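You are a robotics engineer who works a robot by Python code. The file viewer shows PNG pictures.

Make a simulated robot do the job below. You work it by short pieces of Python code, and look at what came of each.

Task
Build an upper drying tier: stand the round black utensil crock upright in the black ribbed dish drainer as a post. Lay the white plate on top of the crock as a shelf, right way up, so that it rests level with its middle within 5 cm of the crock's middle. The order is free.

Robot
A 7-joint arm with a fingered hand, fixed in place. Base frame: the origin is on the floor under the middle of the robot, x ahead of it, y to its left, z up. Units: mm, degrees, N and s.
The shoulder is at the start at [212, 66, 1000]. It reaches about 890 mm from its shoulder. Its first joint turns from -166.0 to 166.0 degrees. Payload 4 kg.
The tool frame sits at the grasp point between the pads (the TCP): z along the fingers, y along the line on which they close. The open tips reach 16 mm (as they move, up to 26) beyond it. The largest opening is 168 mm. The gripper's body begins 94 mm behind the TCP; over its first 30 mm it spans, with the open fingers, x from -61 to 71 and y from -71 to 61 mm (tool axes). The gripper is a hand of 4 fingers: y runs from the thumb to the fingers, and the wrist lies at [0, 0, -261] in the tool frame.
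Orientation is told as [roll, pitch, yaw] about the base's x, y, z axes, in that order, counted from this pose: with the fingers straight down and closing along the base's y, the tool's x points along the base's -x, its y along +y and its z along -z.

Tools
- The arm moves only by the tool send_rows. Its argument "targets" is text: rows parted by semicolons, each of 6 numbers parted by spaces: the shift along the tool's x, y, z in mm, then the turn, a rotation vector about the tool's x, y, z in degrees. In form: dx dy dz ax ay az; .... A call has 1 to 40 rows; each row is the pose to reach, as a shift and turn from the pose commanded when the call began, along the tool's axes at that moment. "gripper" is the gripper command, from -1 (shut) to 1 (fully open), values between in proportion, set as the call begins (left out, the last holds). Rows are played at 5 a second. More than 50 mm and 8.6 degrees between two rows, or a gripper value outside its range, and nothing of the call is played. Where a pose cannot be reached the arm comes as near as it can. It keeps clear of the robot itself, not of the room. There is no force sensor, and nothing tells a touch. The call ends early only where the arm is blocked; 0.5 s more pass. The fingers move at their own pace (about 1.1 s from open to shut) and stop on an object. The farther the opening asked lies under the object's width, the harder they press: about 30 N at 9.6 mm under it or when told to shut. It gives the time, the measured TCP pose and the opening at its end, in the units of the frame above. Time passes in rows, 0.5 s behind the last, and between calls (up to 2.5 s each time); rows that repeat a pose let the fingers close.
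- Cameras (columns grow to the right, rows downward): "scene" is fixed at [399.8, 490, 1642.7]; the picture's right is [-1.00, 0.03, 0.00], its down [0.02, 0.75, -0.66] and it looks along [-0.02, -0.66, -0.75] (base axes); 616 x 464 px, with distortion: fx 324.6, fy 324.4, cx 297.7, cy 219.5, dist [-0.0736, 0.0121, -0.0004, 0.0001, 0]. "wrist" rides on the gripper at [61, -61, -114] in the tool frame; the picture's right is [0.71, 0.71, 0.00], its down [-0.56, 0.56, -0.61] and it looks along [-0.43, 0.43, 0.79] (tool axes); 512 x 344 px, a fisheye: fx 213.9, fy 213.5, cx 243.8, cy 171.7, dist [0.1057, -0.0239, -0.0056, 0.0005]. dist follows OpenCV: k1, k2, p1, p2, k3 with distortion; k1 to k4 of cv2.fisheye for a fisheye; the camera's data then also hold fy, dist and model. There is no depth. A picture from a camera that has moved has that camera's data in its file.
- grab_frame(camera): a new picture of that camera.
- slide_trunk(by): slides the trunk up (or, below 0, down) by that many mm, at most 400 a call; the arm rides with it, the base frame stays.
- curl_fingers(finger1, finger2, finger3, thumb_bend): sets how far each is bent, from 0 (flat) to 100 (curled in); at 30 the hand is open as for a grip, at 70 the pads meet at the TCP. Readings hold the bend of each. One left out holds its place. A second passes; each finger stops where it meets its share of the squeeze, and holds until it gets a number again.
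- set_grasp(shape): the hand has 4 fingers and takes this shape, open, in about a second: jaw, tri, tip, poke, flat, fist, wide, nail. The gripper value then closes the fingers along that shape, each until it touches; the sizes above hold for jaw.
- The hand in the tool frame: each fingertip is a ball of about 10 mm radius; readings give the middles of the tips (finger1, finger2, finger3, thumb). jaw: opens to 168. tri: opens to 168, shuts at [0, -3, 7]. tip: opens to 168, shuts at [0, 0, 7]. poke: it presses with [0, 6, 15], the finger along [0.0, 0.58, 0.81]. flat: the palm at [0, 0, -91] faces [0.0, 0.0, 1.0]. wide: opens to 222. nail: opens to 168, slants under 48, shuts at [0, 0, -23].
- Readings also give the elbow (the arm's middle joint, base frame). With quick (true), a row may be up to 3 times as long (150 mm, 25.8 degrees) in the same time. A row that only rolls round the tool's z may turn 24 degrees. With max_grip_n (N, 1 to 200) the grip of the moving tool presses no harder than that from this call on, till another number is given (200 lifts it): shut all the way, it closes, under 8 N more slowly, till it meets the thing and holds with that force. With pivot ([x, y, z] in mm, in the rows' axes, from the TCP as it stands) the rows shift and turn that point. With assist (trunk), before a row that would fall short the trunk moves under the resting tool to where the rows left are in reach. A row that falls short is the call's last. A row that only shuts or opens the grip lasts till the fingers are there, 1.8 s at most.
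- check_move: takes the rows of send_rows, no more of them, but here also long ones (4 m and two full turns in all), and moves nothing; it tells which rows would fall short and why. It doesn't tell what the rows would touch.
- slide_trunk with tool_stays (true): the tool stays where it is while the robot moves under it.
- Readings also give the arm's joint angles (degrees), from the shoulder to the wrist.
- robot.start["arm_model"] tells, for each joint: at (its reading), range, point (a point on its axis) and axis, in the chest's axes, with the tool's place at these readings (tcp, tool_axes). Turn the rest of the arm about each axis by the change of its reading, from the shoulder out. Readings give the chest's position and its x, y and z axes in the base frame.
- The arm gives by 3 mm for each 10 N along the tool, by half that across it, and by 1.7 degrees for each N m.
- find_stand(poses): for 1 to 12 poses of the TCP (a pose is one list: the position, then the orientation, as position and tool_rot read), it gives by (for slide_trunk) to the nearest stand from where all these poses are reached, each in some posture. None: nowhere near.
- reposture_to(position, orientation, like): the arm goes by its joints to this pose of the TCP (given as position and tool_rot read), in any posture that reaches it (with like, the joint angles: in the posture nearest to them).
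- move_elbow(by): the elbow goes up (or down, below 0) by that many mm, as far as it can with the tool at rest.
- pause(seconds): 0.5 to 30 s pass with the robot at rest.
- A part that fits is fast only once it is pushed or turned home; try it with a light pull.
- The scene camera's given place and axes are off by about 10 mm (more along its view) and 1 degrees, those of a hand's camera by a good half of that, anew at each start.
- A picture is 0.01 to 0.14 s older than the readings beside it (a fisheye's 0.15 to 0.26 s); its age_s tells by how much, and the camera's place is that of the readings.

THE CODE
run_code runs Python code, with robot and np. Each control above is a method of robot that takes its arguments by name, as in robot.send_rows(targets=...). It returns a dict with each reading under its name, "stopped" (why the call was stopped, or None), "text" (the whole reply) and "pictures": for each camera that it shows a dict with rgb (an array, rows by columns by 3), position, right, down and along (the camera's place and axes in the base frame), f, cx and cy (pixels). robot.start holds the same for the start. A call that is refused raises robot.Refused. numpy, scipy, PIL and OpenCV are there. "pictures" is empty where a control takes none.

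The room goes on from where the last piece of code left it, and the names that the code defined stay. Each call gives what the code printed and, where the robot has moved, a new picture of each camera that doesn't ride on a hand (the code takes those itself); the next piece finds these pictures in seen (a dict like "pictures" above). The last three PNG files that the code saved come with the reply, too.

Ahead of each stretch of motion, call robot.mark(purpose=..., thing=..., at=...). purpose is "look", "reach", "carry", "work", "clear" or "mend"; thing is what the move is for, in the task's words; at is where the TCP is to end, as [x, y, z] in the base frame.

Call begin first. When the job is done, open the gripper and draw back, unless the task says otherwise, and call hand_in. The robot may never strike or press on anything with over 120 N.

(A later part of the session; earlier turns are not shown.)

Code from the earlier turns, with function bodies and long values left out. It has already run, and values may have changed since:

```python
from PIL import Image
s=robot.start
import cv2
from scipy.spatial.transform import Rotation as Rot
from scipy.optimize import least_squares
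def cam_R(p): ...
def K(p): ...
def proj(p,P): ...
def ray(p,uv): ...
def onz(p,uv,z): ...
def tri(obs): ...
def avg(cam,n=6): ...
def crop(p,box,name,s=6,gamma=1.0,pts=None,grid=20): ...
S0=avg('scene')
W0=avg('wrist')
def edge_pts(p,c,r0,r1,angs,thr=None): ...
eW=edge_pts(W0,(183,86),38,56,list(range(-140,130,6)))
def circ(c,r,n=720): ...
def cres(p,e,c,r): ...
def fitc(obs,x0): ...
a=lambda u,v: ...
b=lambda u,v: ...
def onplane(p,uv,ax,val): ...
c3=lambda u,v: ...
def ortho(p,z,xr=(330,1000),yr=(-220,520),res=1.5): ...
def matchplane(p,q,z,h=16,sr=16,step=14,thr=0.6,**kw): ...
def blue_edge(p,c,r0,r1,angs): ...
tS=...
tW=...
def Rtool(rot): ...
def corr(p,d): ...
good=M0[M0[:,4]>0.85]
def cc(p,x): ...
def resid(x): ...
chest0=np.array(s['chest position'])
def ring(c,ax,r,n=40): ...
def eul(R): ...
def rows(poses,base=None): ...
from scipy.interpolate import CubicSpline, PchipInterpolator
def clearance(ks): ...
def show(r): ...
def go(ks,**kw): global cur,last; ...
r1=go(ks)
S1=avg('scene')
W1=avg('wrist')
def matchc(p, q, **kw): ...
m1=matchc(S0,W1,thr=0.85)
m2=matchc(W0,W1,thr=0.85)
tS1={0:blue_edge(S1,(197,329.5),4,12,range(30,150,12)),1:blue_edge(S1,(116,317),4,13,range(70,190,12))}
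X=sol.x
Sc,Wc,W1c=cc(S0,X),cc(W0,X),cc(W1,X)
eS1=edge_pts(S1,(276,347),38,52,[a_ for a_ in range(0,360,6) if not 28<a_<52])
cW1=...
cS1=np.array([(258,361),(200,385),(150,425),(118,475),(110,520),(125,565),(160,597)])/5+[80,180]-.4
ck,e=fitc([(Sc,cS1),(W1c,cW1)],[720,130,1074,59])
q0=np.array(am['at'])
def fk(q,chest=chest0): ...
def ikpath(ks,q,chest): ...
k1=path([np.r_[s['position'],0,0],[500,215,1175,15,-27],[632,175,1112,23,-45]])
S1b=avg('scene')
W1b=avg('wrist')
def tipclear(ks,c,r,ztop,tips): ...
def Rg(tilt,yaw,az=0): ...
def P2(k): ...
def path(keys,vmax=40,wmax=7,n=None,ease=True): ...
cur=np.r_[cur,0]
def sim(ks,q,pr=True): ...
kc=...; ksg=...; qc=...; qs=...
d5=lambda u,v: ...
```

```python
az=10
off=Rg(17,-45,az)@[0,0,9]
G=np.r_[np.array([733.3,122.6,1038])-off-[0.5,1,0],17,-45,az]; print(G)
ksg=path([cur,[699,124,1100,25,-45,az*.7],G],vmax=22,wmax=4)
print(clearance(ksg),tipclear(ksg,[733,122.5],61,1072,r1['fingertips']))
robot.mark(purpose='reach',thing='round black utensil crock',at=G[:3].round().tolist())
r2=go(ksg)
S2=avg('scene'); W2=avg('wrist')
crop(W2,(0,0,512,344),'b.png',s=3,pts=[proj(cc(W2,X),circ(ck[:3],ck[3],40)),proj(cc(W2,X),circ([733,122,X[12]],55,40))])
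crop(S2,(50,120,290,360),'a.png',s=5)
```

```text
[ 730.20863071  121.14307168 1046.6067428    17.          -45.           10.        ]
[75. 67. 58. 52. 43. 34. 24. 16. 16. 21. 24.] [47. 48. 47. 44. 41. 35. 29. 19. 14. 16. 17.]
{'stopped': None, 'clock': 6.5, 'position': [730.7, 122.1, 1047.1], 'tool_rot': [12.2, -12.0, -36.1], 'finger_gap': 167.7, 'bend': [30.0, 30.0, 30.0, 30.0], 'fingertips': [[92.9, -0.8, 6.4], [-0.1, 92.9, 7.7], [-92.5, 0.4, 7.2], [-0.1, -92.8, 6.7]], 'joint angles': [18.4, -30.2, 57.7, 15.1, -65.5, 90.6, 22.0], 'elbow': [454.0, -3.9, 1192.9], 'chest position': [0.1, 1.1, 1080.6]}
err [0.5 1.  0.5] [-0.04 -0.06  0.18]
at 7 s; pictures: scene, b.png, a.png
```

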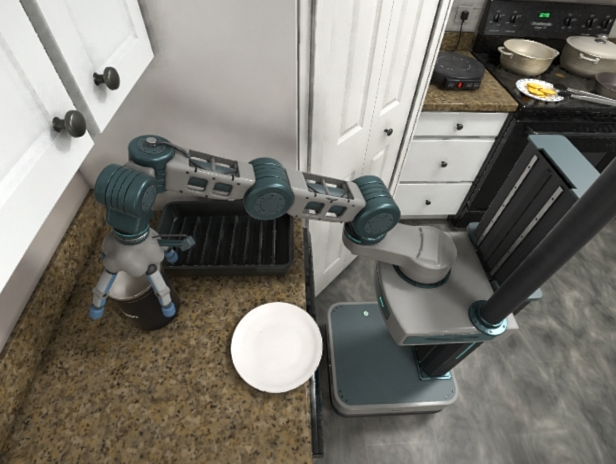

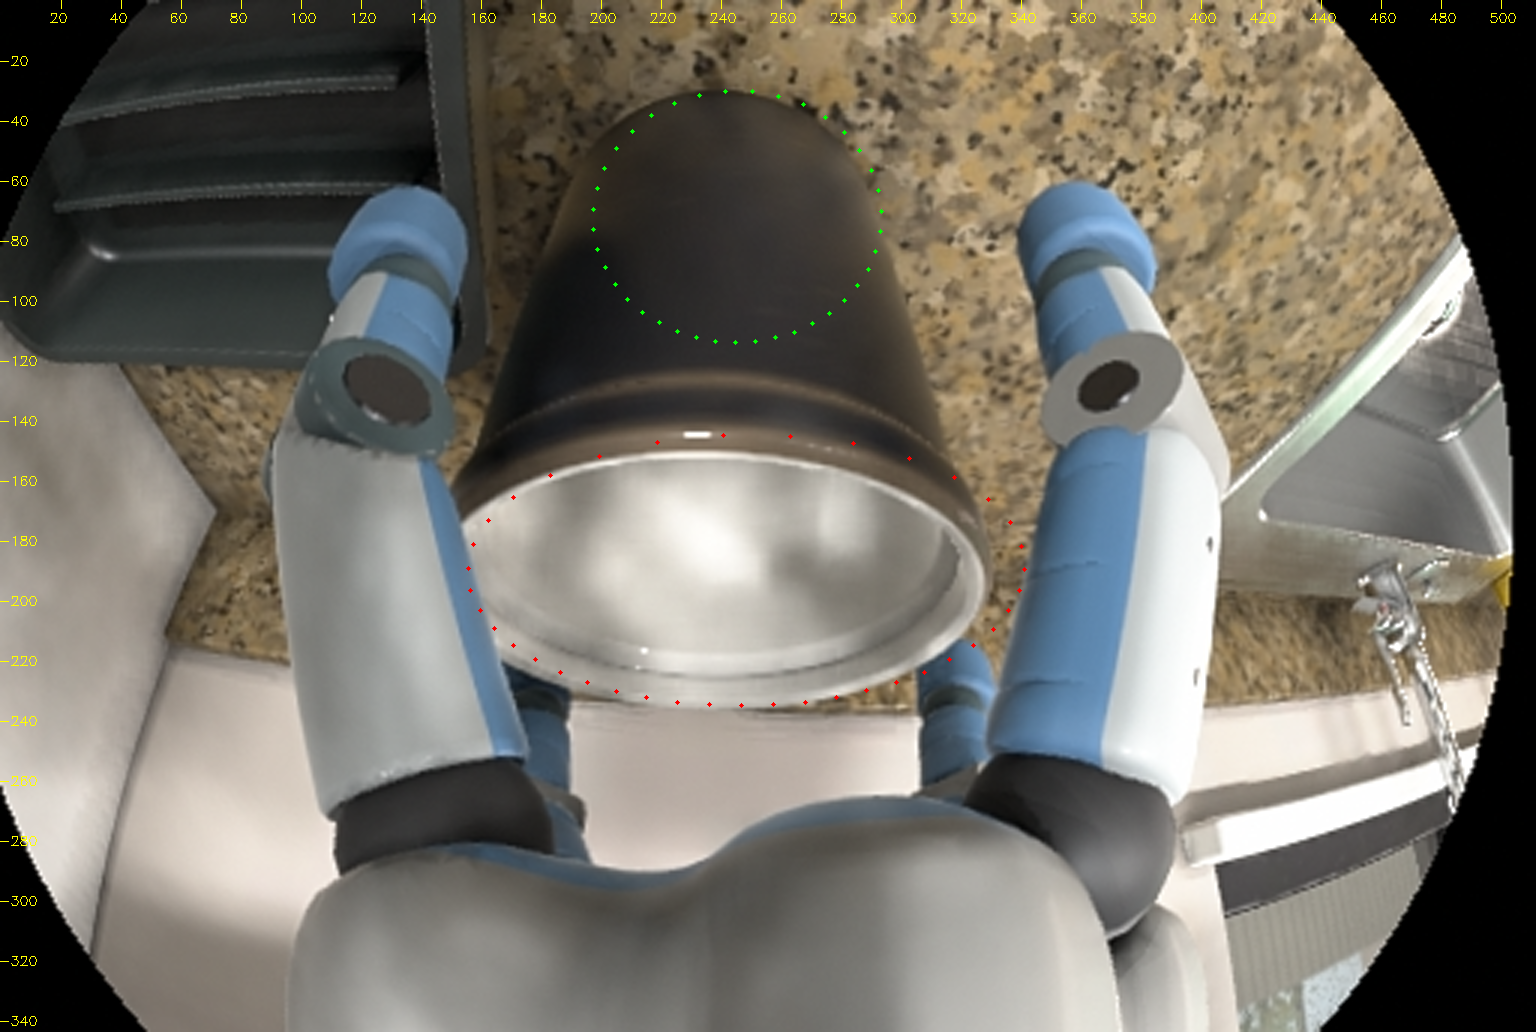

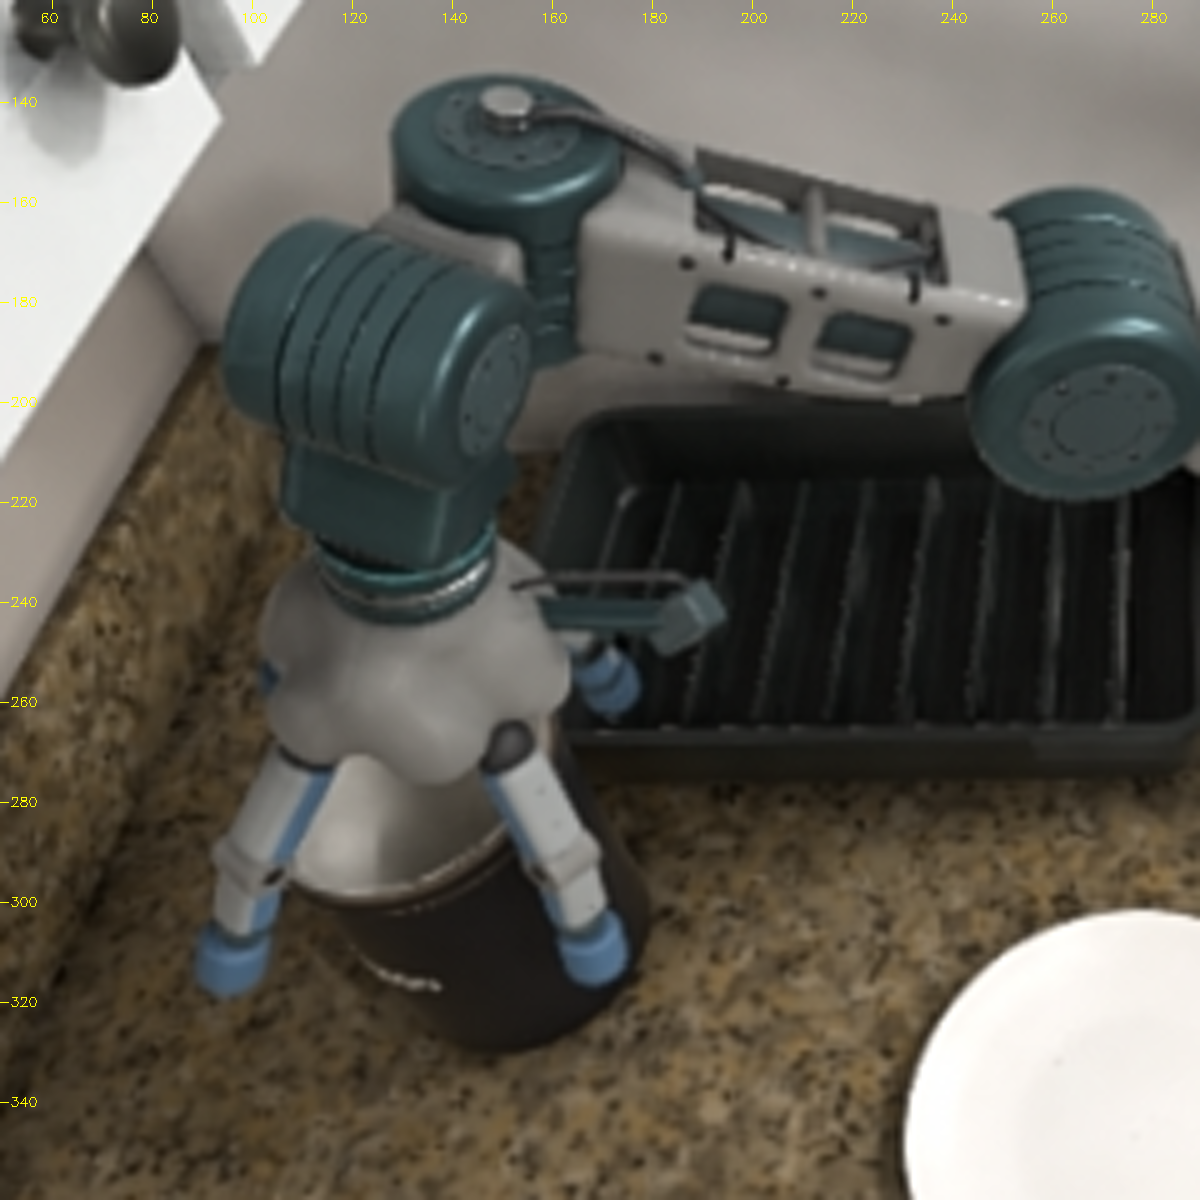

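```python
m3=matchc(S0,W2,thr=0.85); m4=matchc(W1,W2,thr=0.85)
print(len(m3),m3[:,7:].mean(0),m3[:,7:].std(0),len(m4),m4[:,7:].mean(0),m4[:,7:].std(0))
tS2={0:blue_edge(S2,(168.5,310),4,10,range(30,150,12)),1:blue_edge(S2,(96,312),4,11,range(50,190,12)),3:blue_edge(S2,(171.5,256.5),3,9,range(0,110,15))}
cW2=np.array([(468,522),(520,490),(600,462),(700,451),(800,458),(900,487),(965,535),(985,580),(970,620),(915,668),(840,697),(740,708),(640,699),(560,674),(510,643)])/3-.33
cS2=np.array([(293,885),(320,898),(370,899),(420,886),(470,858),(500,833)])/5+[50,120]-.4
pairs=[(S0,W0,good),(S0,W1,m1),(W0,W1,m2),(S0,W2,m3),(W1,W2,m4)]; tipobs=[(S0,s,tS),(W0,s,tW),(S1,r1,tS1),(S2,r2,tS2)]
# per-view pose noise
views=[W0,W1,W2]; states=[s,r1,r2]
def dpose(x,i): return x[16+6*i:22+6*i]
def cc2(p,x):
    if p['model']=='radial': return corr(p,x[:6])
    q=corr(p,x[6:12])
    for i,v in enumerate(views):
        if v is p:
            d=dpose(x,i); Rr=Rot.from_rotvec(np.radians(d[3:])).as_matrix(); c=np.array(states[i]['position'])
            q['position']=Rr@(q['position']-c)+c+d[:3]
            for k in ('right','down','along'): q[k]=Rr@q[k]
    return q
SP,SR=1.0,0.2
def resid2(x):
    r=[x[0:3]/[8,8,16],x[3:6]/0.8,x[6:9]/5,x[9:12]/0.5,[(x[13])/1,(x[14])/1,(x[15]-11)/2],x[16:]/np.tile([SP]*3+[SR]*3,len(views))]
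    for p,q,m in pairs:
        P=onz(cc2(p,x),m[:,:2],x[12]); r.append(((proj(cc2(q,x),P)-m[:,2:4])/0.5).ravel())
    for p,st,t in tipobs:
        pc=cc2(p,x); R=Rtool(st['tool_rot']); c0=np.array(st['position'],float)
        for i,v in enumerate(states):
            if v['position']==st['position']:
                d=dpose(x,i); R=Rot.from_rotvec(np.radians(d[3:])).as_matrix()@R; c0=c0+d[:3]; break
        for i,e in t.items():
            c=np.array(st['fingertips'][i],float); c[:2]*=1+x[13]/np.linalg.norm(c[:2]); c[2]+=x[14]
            C=c0+R@c; d=ray(pc,e); v=C-pc['position']
            r.append((np.linalg.norm(np.cross(d,v),axis=1)-x[15])/1.5)
    return np.concatenate(r)
for SP,SR in ((0.3,0.05),(3,0.5),(1,0.2)):
    sol=least_squares(resid2,np.r_[X[:16],np.zeros(6*len(views))],loss='soft_l1'); Y=sol.x
    print(SP,round(sol.cost,1),Y[:16].round(2),'\n',Y[16:].reshape(-1,6).round(2))
    print('  crock',fitc([(cc2(S0,Y),np.vstack([cS1,cS2])),(cc2(W1,Y),cW1),(cc2(W2,Y),cW2)],[720,130,1074,59]), 'plate',fitc([(cc2(S0,Y),eS1),(cc2(W0,Y),eW)],[450,200,930,105]))
```

```text
31 [-2.37416534 -0.83122952] [0.37435075 0.53007229] 13 [-2.07049482 -0.9022312 ] [0.23281353 0.25960528]
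0.3 59.8 [  0.53  -9.44  20.42  -0.51  -0.32  -0.32  -1.36  -5.5   -8.83   0.08  -0.35   0.42 908.13   2.95  -0.16  11.43] 
 [[ 0.02 -0.2   0.11 -0.01  0.01  0.  ]
 [-0.29 -0.12 -0.23 -0.01  0.02 -0.01]
 [ 0.25  0.82  0.07  0.03 -0.38 -0.05]]
  crock (array([ 735.73335875,  119.74509617, 1067.86520144,   58.77893158]), np.float64(3.085604664371315)) plate (array([440.53347609, 212.51125787, 929.34919227,  99.72976043]), np.float64(0.5665633468368497))
3 34.9 [ -1.61 -11.04  25.95  -0.81  -0.37  -0.55  -2.56  -6.27  -6.46   0.24   0.14   0.34 907.9    1.74  -0.02  11.96] 
 [[ 2.63 -2.23  1.11  0.04 -0.15 -0.01]
 [-0.57  0.65 -0.8   0.05 -0.16 -0.24]
 [-1.92  3.11 -0.52  0.15 -1.23 -0.36]]
  crock (array([ 734.35401702,  121.73361802, 1065.77663603,   59.1366199 ]), np.float64(3.059359710087009)) plate (array([441.90850038, 212.87790434, 928.8128406 ,  99.11037225]), np.float64(0.5469737252946887))
1 42.9 [  0.53 -11.51  21.05  -0.69  -0.41  -0.5   -2.22  -6.39  -8.01   0.1   -0.01   0.34 906.75   2.69  -0.03  11.9 ] 
 [[ 0.32 -1.47  1.48 -0.05 -0.06  0.01]
 [-0.05  0.06 -0.42  0.03 -0.02 -0.15]
 [-0.25  1.81 -0.54  0.11 -0.94 -0.23]]
  crock (array([ 735.90830264,  120.49373985, 1066.22620086,   59.45571583]), np.float64(3.031500279289952)) plate (array([440.83360095, 212.4021849 , 927.85382395,  99.91294316]), np.float64(0.5501055379923029))
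at 7 s; pictures: none, as the robot has not moved
```

```python
def tipsW(st): return np.array(st['position'])+np.array(st['fingertips'])@Rtool(st['tool_rot']).T
def ballpts(p,C,r=11.5):
    return proj(p,ring(C,C-p['position'],r,24))
Sy=cc2(S0,Y)
crop(S2,(80,235,200,335),'a.png',s=10,pts=[np.vstack(list(tS2.values())),np.vstack([ballpts(Sy,C) for C in tipsW(r2)]),proj(Sy,circ([735.9,120.5,1066],59.5,60))])
crop(S1,(95,235,225,345),'b.png',s=9,pts=[np.vstack(list(tS1.values())),np.vstack([ballpts(Sy,C) for C in tipsW(r1)]),proj(Sy,circ([735.9,120.5,1066],59.5,60))])
print(W2['position'],r2['position'], Rtool(r2['tool_rot']).T@(W2['position']-r2['position']), Rtool(r1['tool_rot']).T@(W1['position']-r1['position']),Rtool(s['tool_rot']).T@(W0['position']-s['position']))
for W,st in zip(views,states): print((cam_R(W)@Rtool(st['tool_rot'])).round(3).tolist())
i=15+6*len(views)
for p,q,m in pairs:
    rr=sol.fun[i:i+2*len(m)].reshape(-1,2)*0.5; i+=2*len(m); print(len(m),rr.mean(0).round(2),rr.std(0).round(2))
print((sol.fun[i:]*1.5).round(1))
```

```text
[ 617.   101.4 1130.3] [730.7, 122.1, 1047.1] [  60.63280631  -61.12778907 -113.42608255] [  60.27726358  -60.92669577 -114.73486496] [  58.8  -60.3 -115.1]
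[[0.707, 0.707, -0.001], [-0.559, 0.558, -0.614], [-0.434, 0.434, 0.79]]
[[0.706, 0.708, -0.001], [-0.559, 0.556, -0.615], [-0.435, 0.435, 0.788]]
[[0.706, 0.708, -0.0], [-0.559, 0.558, -0.614], [-0.434, 0.434, 0.789]]
98 [-0.02 -0.  ] [0.07 0.07]
96 [0.01 0.  ] [0.07 0.07]
21 [-0.09  0.02] [0.13 0.07]
31 [-0.02  0.03] [0.18 0.08]
13 [0.   0.01] [0.31 0.12]
[-1.4 -1.4 -1.  -1.2 -0.9 -0.3 -0.1  0.1 -0.1  0.1  0.6  1.3  0.3 -0.5 -0.5 -0.2 -0.3 -0.5 -0.1 -0.2 -0.   0.8 -1.7 -1.6 -1.3 -0.9 -0.6  0.4  0.7
  0.2  0.5  0.5  0.7 -0.1 -0.2 -0.4 -0.4 -0.4  0.3 -1.  -0.6 -0.9 -0.7  0.6  0.5  0.1  0.1 -0.4 -0.4 -0.5 -0.8 -1.  -0.7 -0.3 -0.6 -0.3 -0.3 -1.2
 -0.6 -0.3 -0.5 -0.2 -0.1  0.3 -0.3 -0.9 -0.1 -0.7 -0.  -0.2 -0.3 -0.4 -0.6  0.3 -0.3 -0.5 -0.2  0.4  0.   1.8 -0.2  0.3 -0.7  1.5  0.3  1.2  1.2
  0.4  0.  -0.3  0.2 -0.3  0.1  2.4  1.8  1.5  1.7  0.8  0.3  0.7  1.8  1.9  2.   0.8 -0.2  0.4  1.2 -1.  -0.9 -0.2 -0.4 -0.4 -0.  -0.4  0.   2.6
  2.7  1.7  2.3  1.6  1.8 -0.8  2.4]
at 7 s; pictures: a.png, b.png
```

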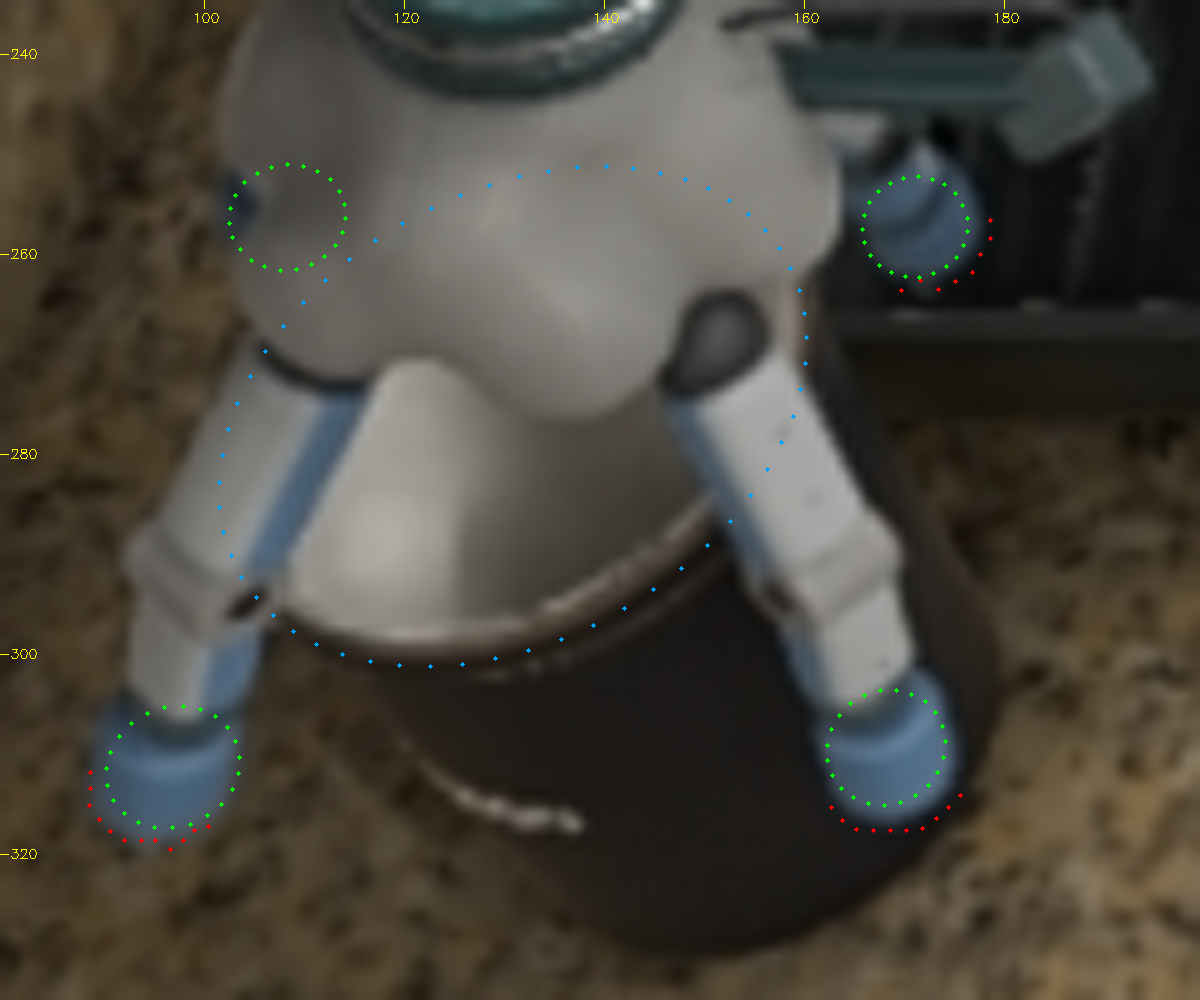

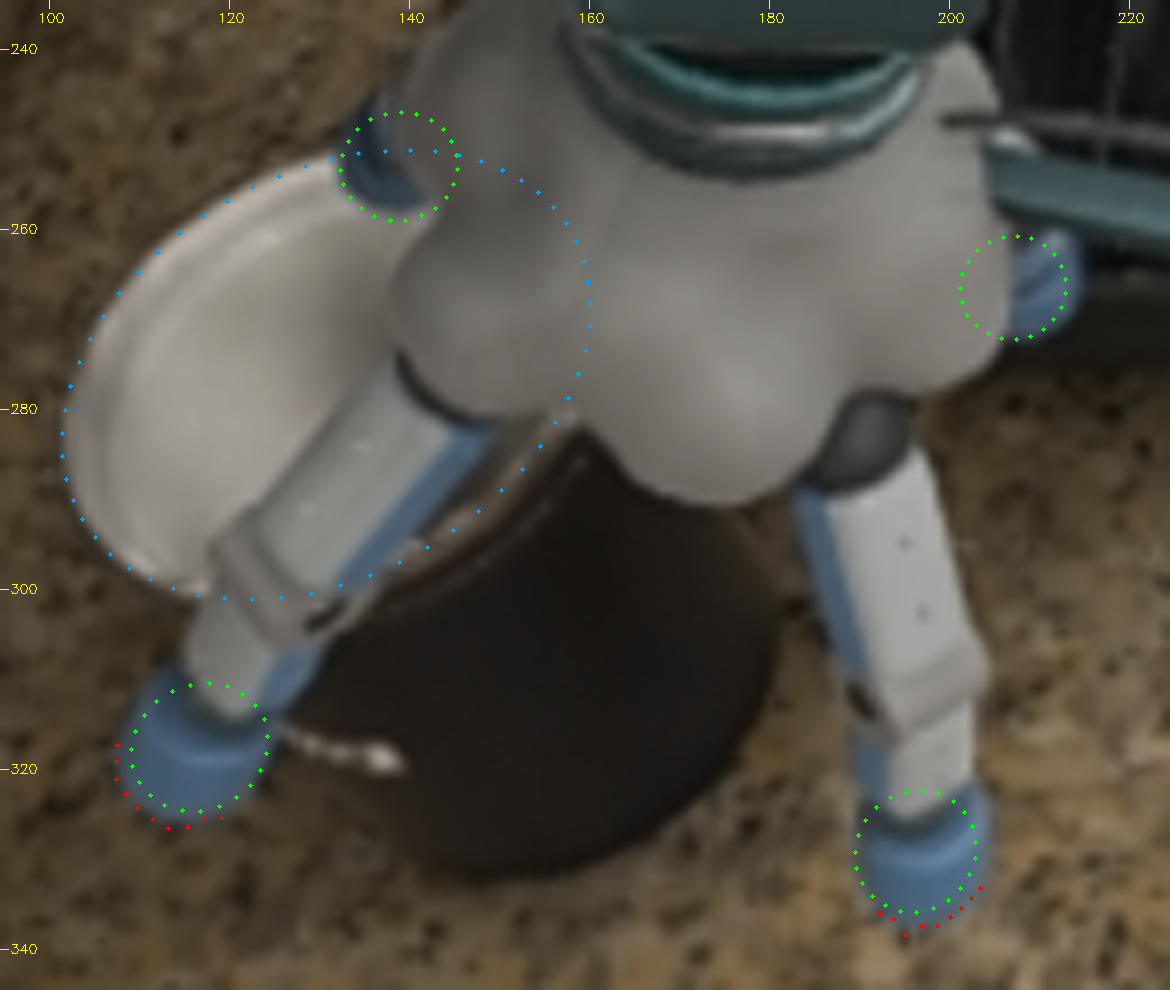

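```python
r2b=robot.pause(seconds=0.5); show(r2b)
S2b=avg('scene'); W2b=avg('wrist')
d=np.abs(W2b['rgb'].astype(float)-W2['rgb']).sum(2); d2=np.abs(S2b['rgb'].astype(float)-S2['rgb']).sum(2)
Image.fromarray(np.clip(d*3,0,255).astype(np.uint8)).resize((1024,688)).save('a.png')
Image.fromarray(np.clip(d2*3,0,255).astype(np.uint8)).resize((1232,928)).save('c.png')
crop(W2b,(100,0,400,260),'b.png',s=5,pts=[proj(cc(W2b,X),circ(ck[:3],ck[3],40))])
```

```text
{'stopped': None, 'clock': 7.0, 'position': [730.8, 120.2, 1046.9], 'tool_rot': [12.2, -12.0, -36.1], 'finger_gap': 167.7, 'bend': [30.0, 30.0, 30.0, 30.0], 'fingertips': [[92.9, -0.8, 6.4], [-0.1, 92.9, 7.7], [-92.5, 0.4, 7.2], [-0.1, -92.8, 6.7]], 'joint angles': [18.5, -30.2, 57.7, 15.0, -65.5, 90.6, 22.0], 'elbow': [452.2, -3.5, 1187.9], 'chest position': [0.2, 1.0, 1080.6]}
at 7 s; pictures: scene, a.png, c.png, b.png
```

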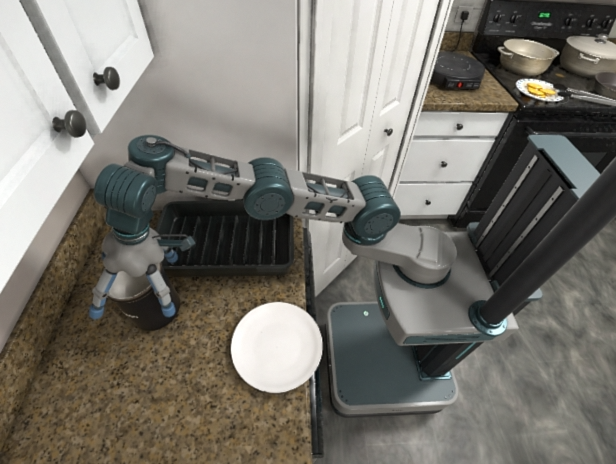

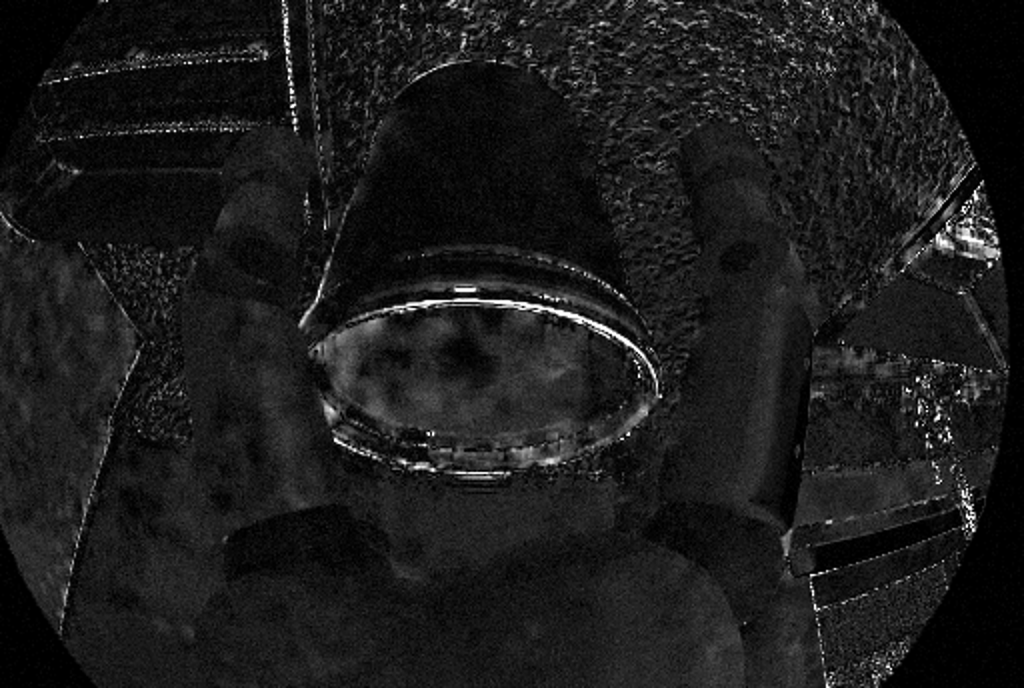

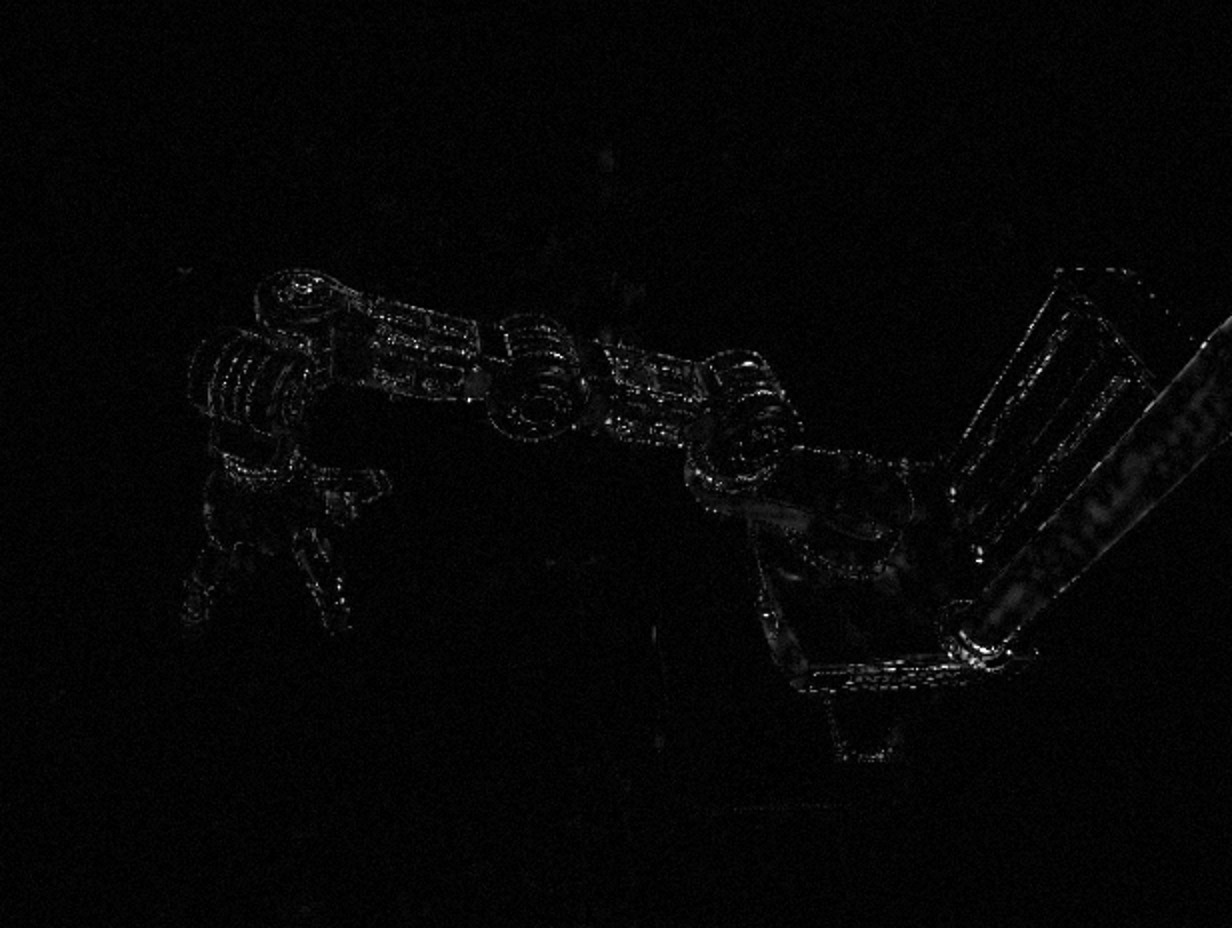

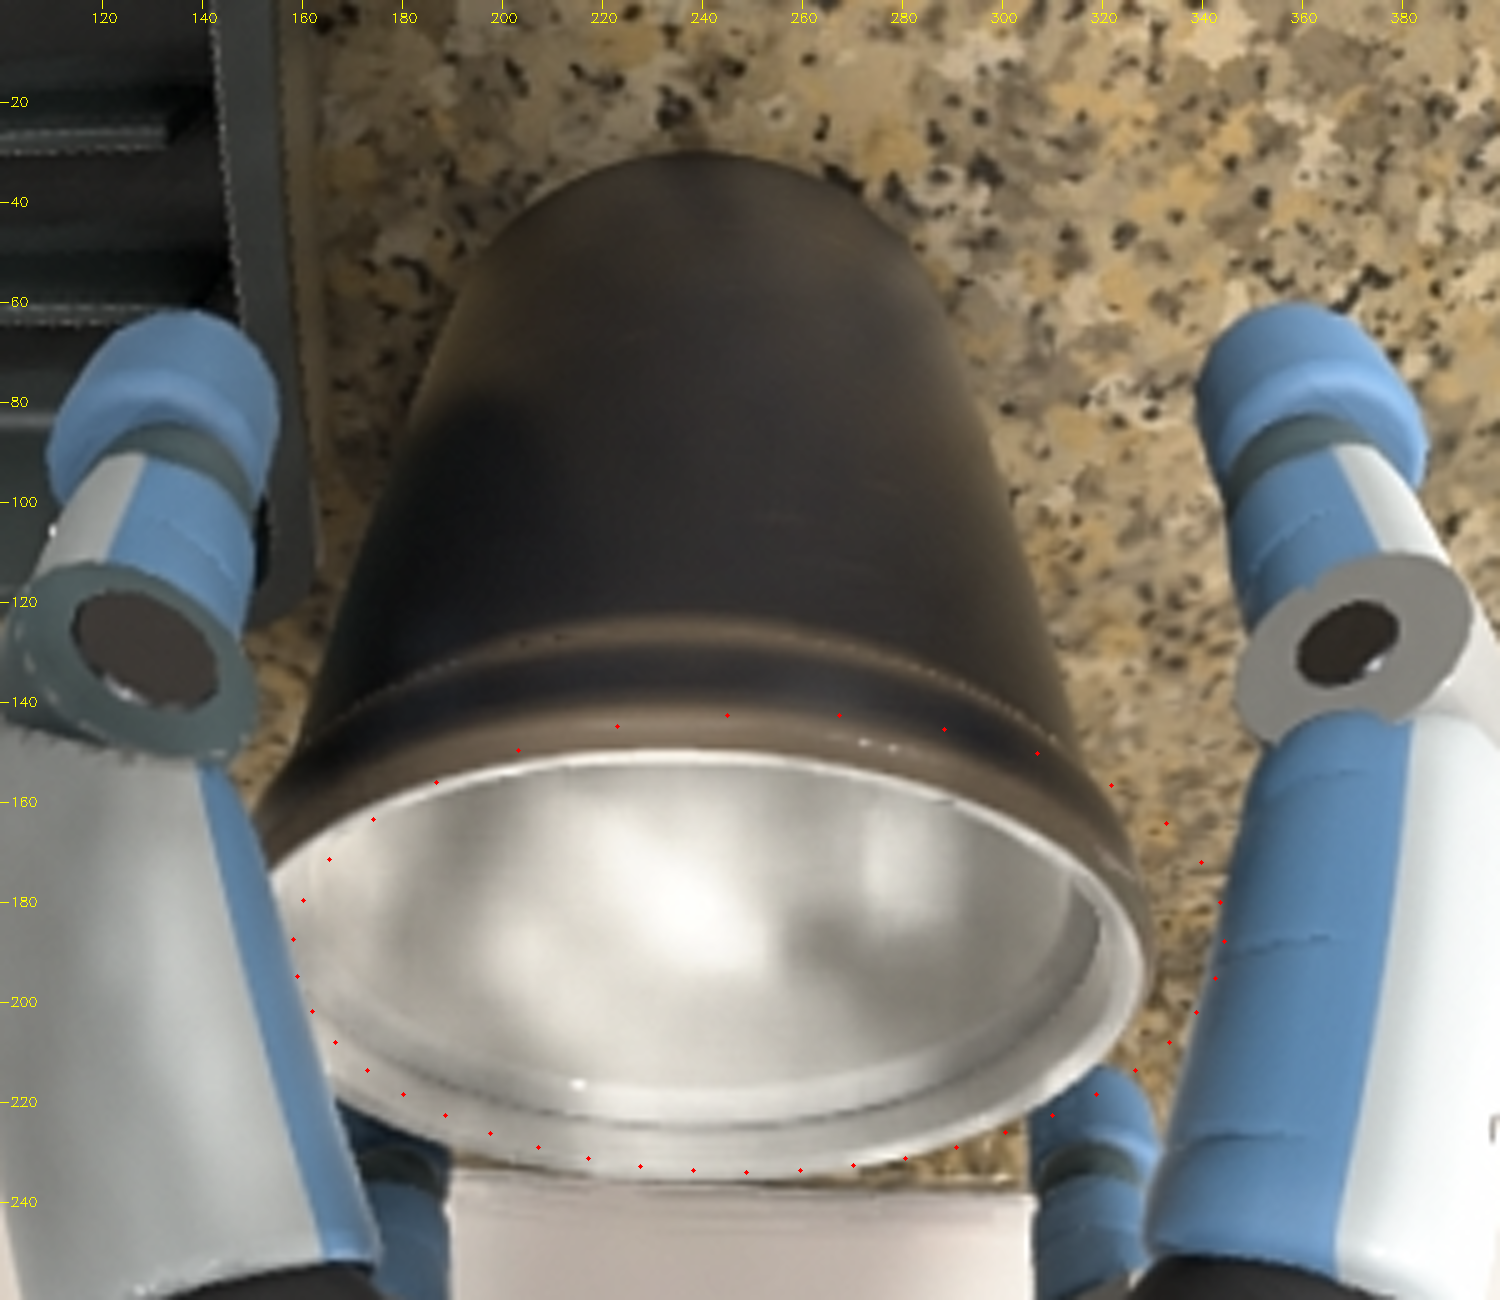

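```python
e5=lambda L:np.array(L)/5+[100,0]-.4
cW2b=e5([(280,872),(350,822),(450,782),(560,757),(680,749),(800,757),(920,786),(1020,830),(1100,885),(1140,950),(1135,1010),(1085,1075),(1000,1125),(900,1160),(760,1180),(600,1177),(470,1155),(350,1105)])
m3=matchc(S0,W2b,thr=0.85); m4=matchc(W1,W2b,thr=0.85)
views=[W0,W1,W2b]; states=[s,r1,r2b]
tS2.pop(3,None)
pairs=[(S0,W0,good),(S0,W1,m1),(W0,W1,m2),(S0,W2b,m3),(W1,W2b,m4)]; tipobs=[(S0,s,tS),(W0,s,tW),(S1,r1,tS1),(S2,r2b,tS2)]
SP,SR=1.2,0.2
sol=least_squares(resid2,np.r_[X[:16],np.zeros(6*len(views))],loss='soft_l1'); Y=sol.x
print(round(sol.cost,1),Y[:16].round(2),'\n',Y[16:].reshape(-1,6).round(2))
ck2,e=fitc([(cc2(S0,Y),cS2),(cc2(W2b,Y),cW2b)],[735,120,1070,59]); print(ck2,e)
print(fitc([(cc2(W2b,Y),cW2b),(cc2(S0,Y),cS2[:1])],[735,120,1070,59]))
bW2=e5([(490,245),(540,200),(620,163),(700,151),(790,163),(860,195),(920,255)])
for z in (907,912,917):
    r=least_squares(lambda x:cres(cc2(W2b,Y),bW2,[x[0],x[1],z],x[2]),[735,120,55]); print(z,r.x.round(1))
print('tips',tipsW(r2b).round(1),tipsW(r2b).mean(0),dpose(Y,2))
```

```text
34.6 [  0.51 -11.93  21.37  -0.73  -0.38  -0.47  -2.14  -6.1   -8.58   0.1   -0.02   0.38 907.44   2.9    0.01  11.57] 
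 [[ 0.38 -1.51  1.19 -0.02 -0.08  0.02]
 [ 0.01 -0.02 -0.54  0.01 -0.03 -0.16]
 [-0.37  3.11 -0.42  0.03 -0.26 -0.13]]
[ 738.62607964  117.19696015 1067.94527411   60.15953201] 0.5750243799651723
(array([ 738.27274155,  117.3122102 , 1068.03228753,   60.12567155]), np.float64(0.44363645367429005))
907 [740.6 118.5  60.4]
912 [737.6 118.1  59. ]
917 [734.6 117.6  57.7]
tips [[ 658.8  173.4 1021.3]
 [ 783.3  196.3 1058.8]
 [ 806.2   67.6 1059.3]
 [ 682.7   44.8 1021.3]] [ 732.74091312  120.52474224 1040.18170232] [-0.36998841  3.10586071 -0.42363502  0.03253214 -0.26284775 -0.13123851]
at 7 s; pictures: none, as the robot has not moved
```

```python
G2=cur+np.array([5.5,-5.5,-2,0,0,0])
robot.mark(purpose='reach',thing='round black utensil crock',at=G2[:3].round().tolist())
r3=go([G2,G2,G2,G2],gripper=-1)
S3=avg('scene'); W3=avg('wrist')
print(tipsW(r3).round(1),np.hypot(*(tipsW(r3)[:,:2]-ck2[:2]).T))
crop(W3,(0,0,512,344),'b.png',s=3,pts=[proj(cc2(W3,Y),circ(ck2[:3],ck2[3],40))])
crop(S3,(80,215,200,335),'a.png',s=9,gamma=0.7,pts=[proj(cc2(S0,Y),circ(ck2[:3],ck2[3],40))])
```

```text
{'stopped': None, 'clock': 8.3, 'position': [737.8, 115.1, 1044.0], 'tool_rot': [12.2, -12.0, -36.1], 'finger_gap': 139.8, 'bend': [37.0, 37.0, 37.0, 37.0], 'fingertips': [[78.0, -0.6, 6.9], [-0.3, 78.4, 6.4], [-79.0, -0.5, 7.0], [0.2, -76.8, 6.7]], 'joint angles': [17.8, -28.6, 58.2, 14.6, -64.8, 90.3, 20.5], 'elbow': [455.5, -3.4, 1190.4], 'chest position': [0.2, 0.9, 1080.6]}
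err [ 2.1 -0.5 -0.6] [-0.04 -0.06  0.18]
[[ 677.8  159.9 1021.1]
 [ 782.3  179.2 1054.1]
 [ 802.    69.5 1053.6]
 [ 698.1   52.9 1021.7]] [74.31043805 75.811689   79.29513655 76.0025766 ]
at 9 s; pictures: scene, b.png, a.png
```

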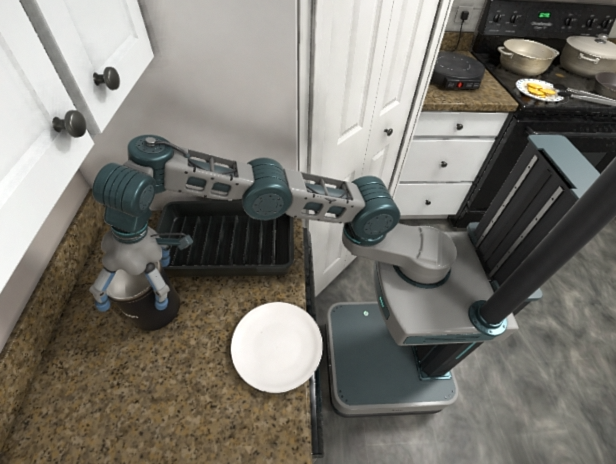

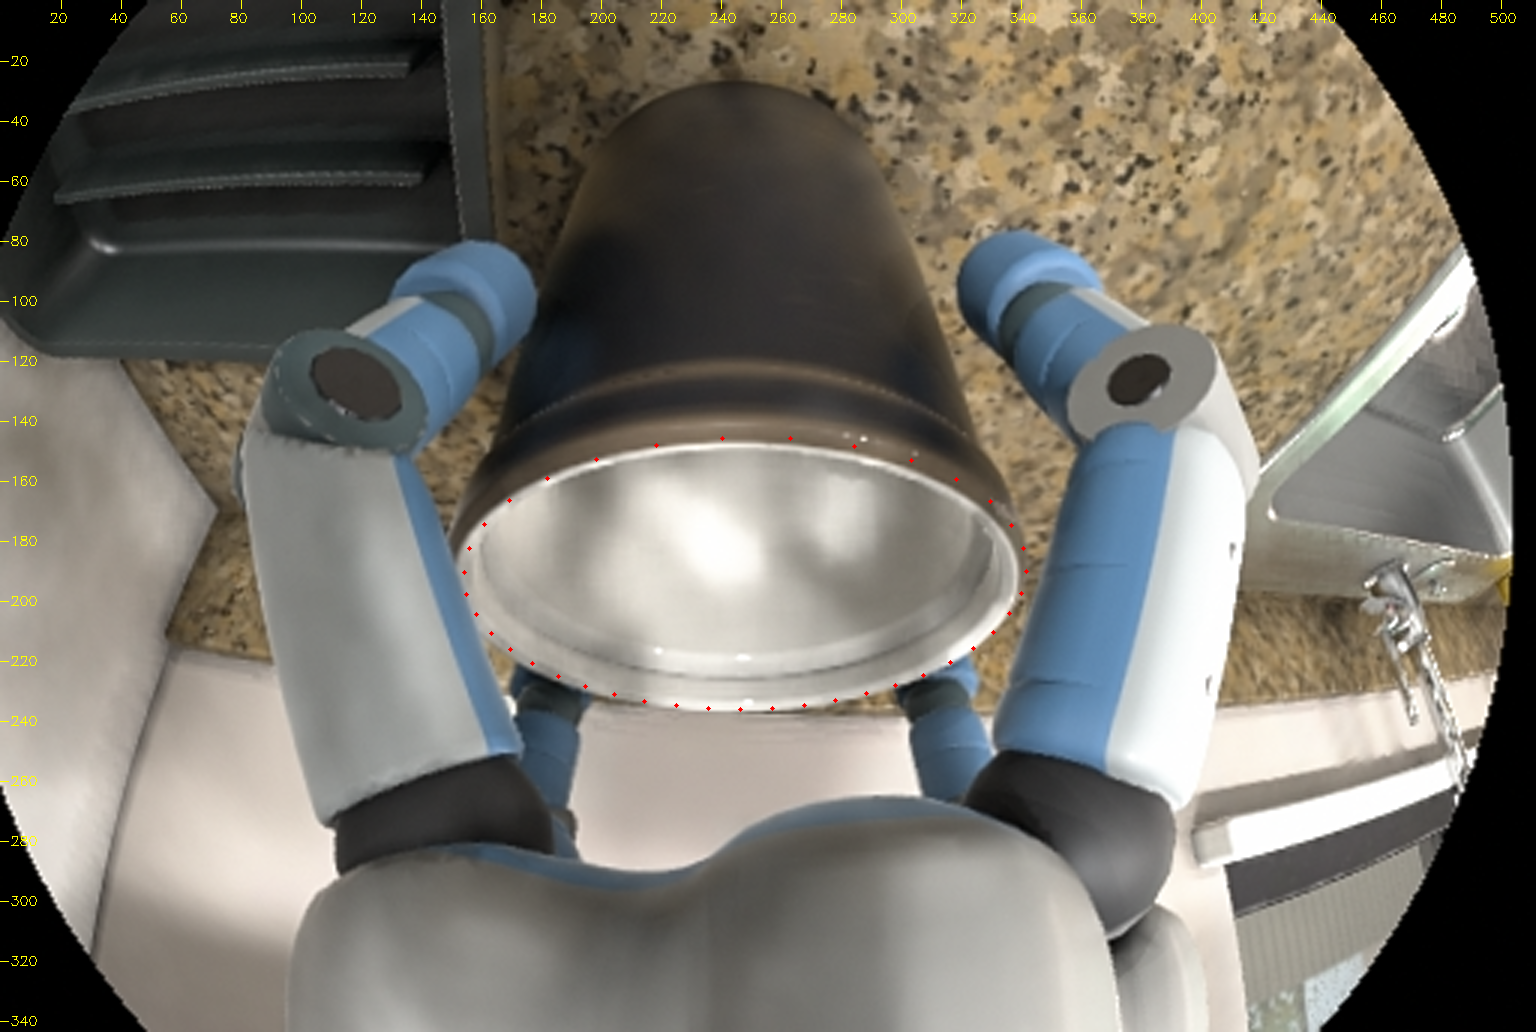

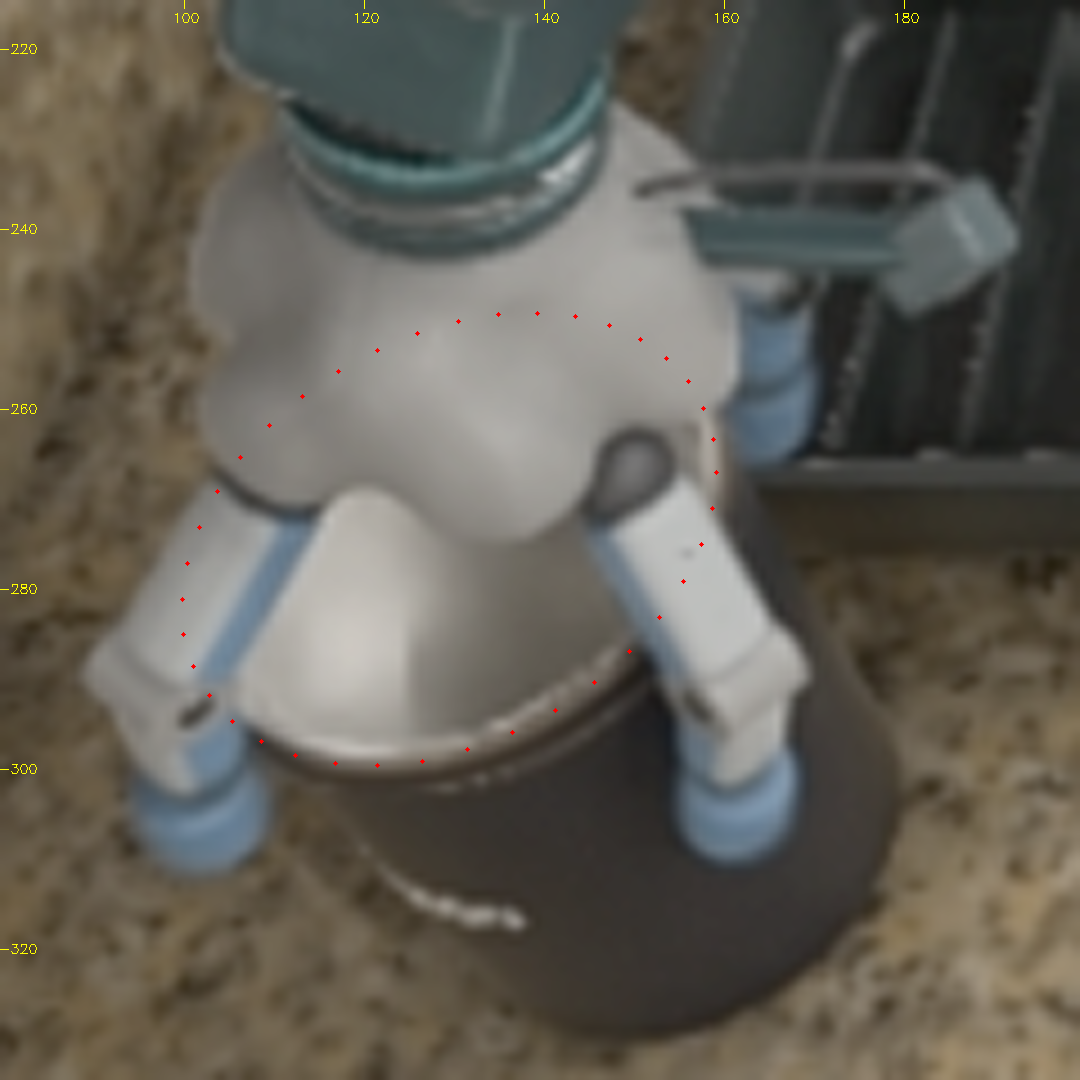

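```python
print(r3['text'])
print(robot.check_move(targets='0 0 0 0 0 0')['text'])
W3b=avg('wrist'); S3b=avg('scene')
print(np.abs(cv2.GaussianBlur(W3b['rgb'].astype(float)-W3['rgb'],(0,0),1)).max(), W3b['position'],W3['position'])
crop(W3b,(100,0,400,260),'b.png',s=5,gamma=0.7)
```

```text
clock: 8.3
position: [737.8, 115.1, 1044.0]
tool_rot: [12.2, -12.0, -36.1]
finger_gap: 139.8
shape: jaw
bend: [37.0, 37.0, 37.0, 37.0]
fingertips: [[78.0, -0.6, 6.9], [-0.3, 78.4, 6.4], [-79.0, -0.5, 7.0], [0.2, -76.8, 6.7]]
joint angles: [17.8, -28.6, 58.2, 14.6, -64.8, 90.3, 20.5]
elbow: [455.5, -3.4, 1190.4]
joints allow a turn about the tool's z of: [180.0, -200.0]
trunk travel left (down, up): [-564.0, 26.0]
chest position: [0.2, 0.9, 1080.6]
chest axes: [[1.0, 0.0, -0.0001], [0.0, 1.0, 0.0], [0.0001, 0.0, 1.0]]
every row is in reach
fingertips at the last pose, as now bent (base frame): [[681.0, 158.0, 1023.0], [778.0, 175.0, 1054.0], [797.0, 73.0, 1054.0], [700.0, 59.0, 1024.0]]
10.893507862744327 [ 623.2   96.4 1129.4] [ 623.2   96.4 1129.4]
at 9 s; pictures: scene, b.png
```

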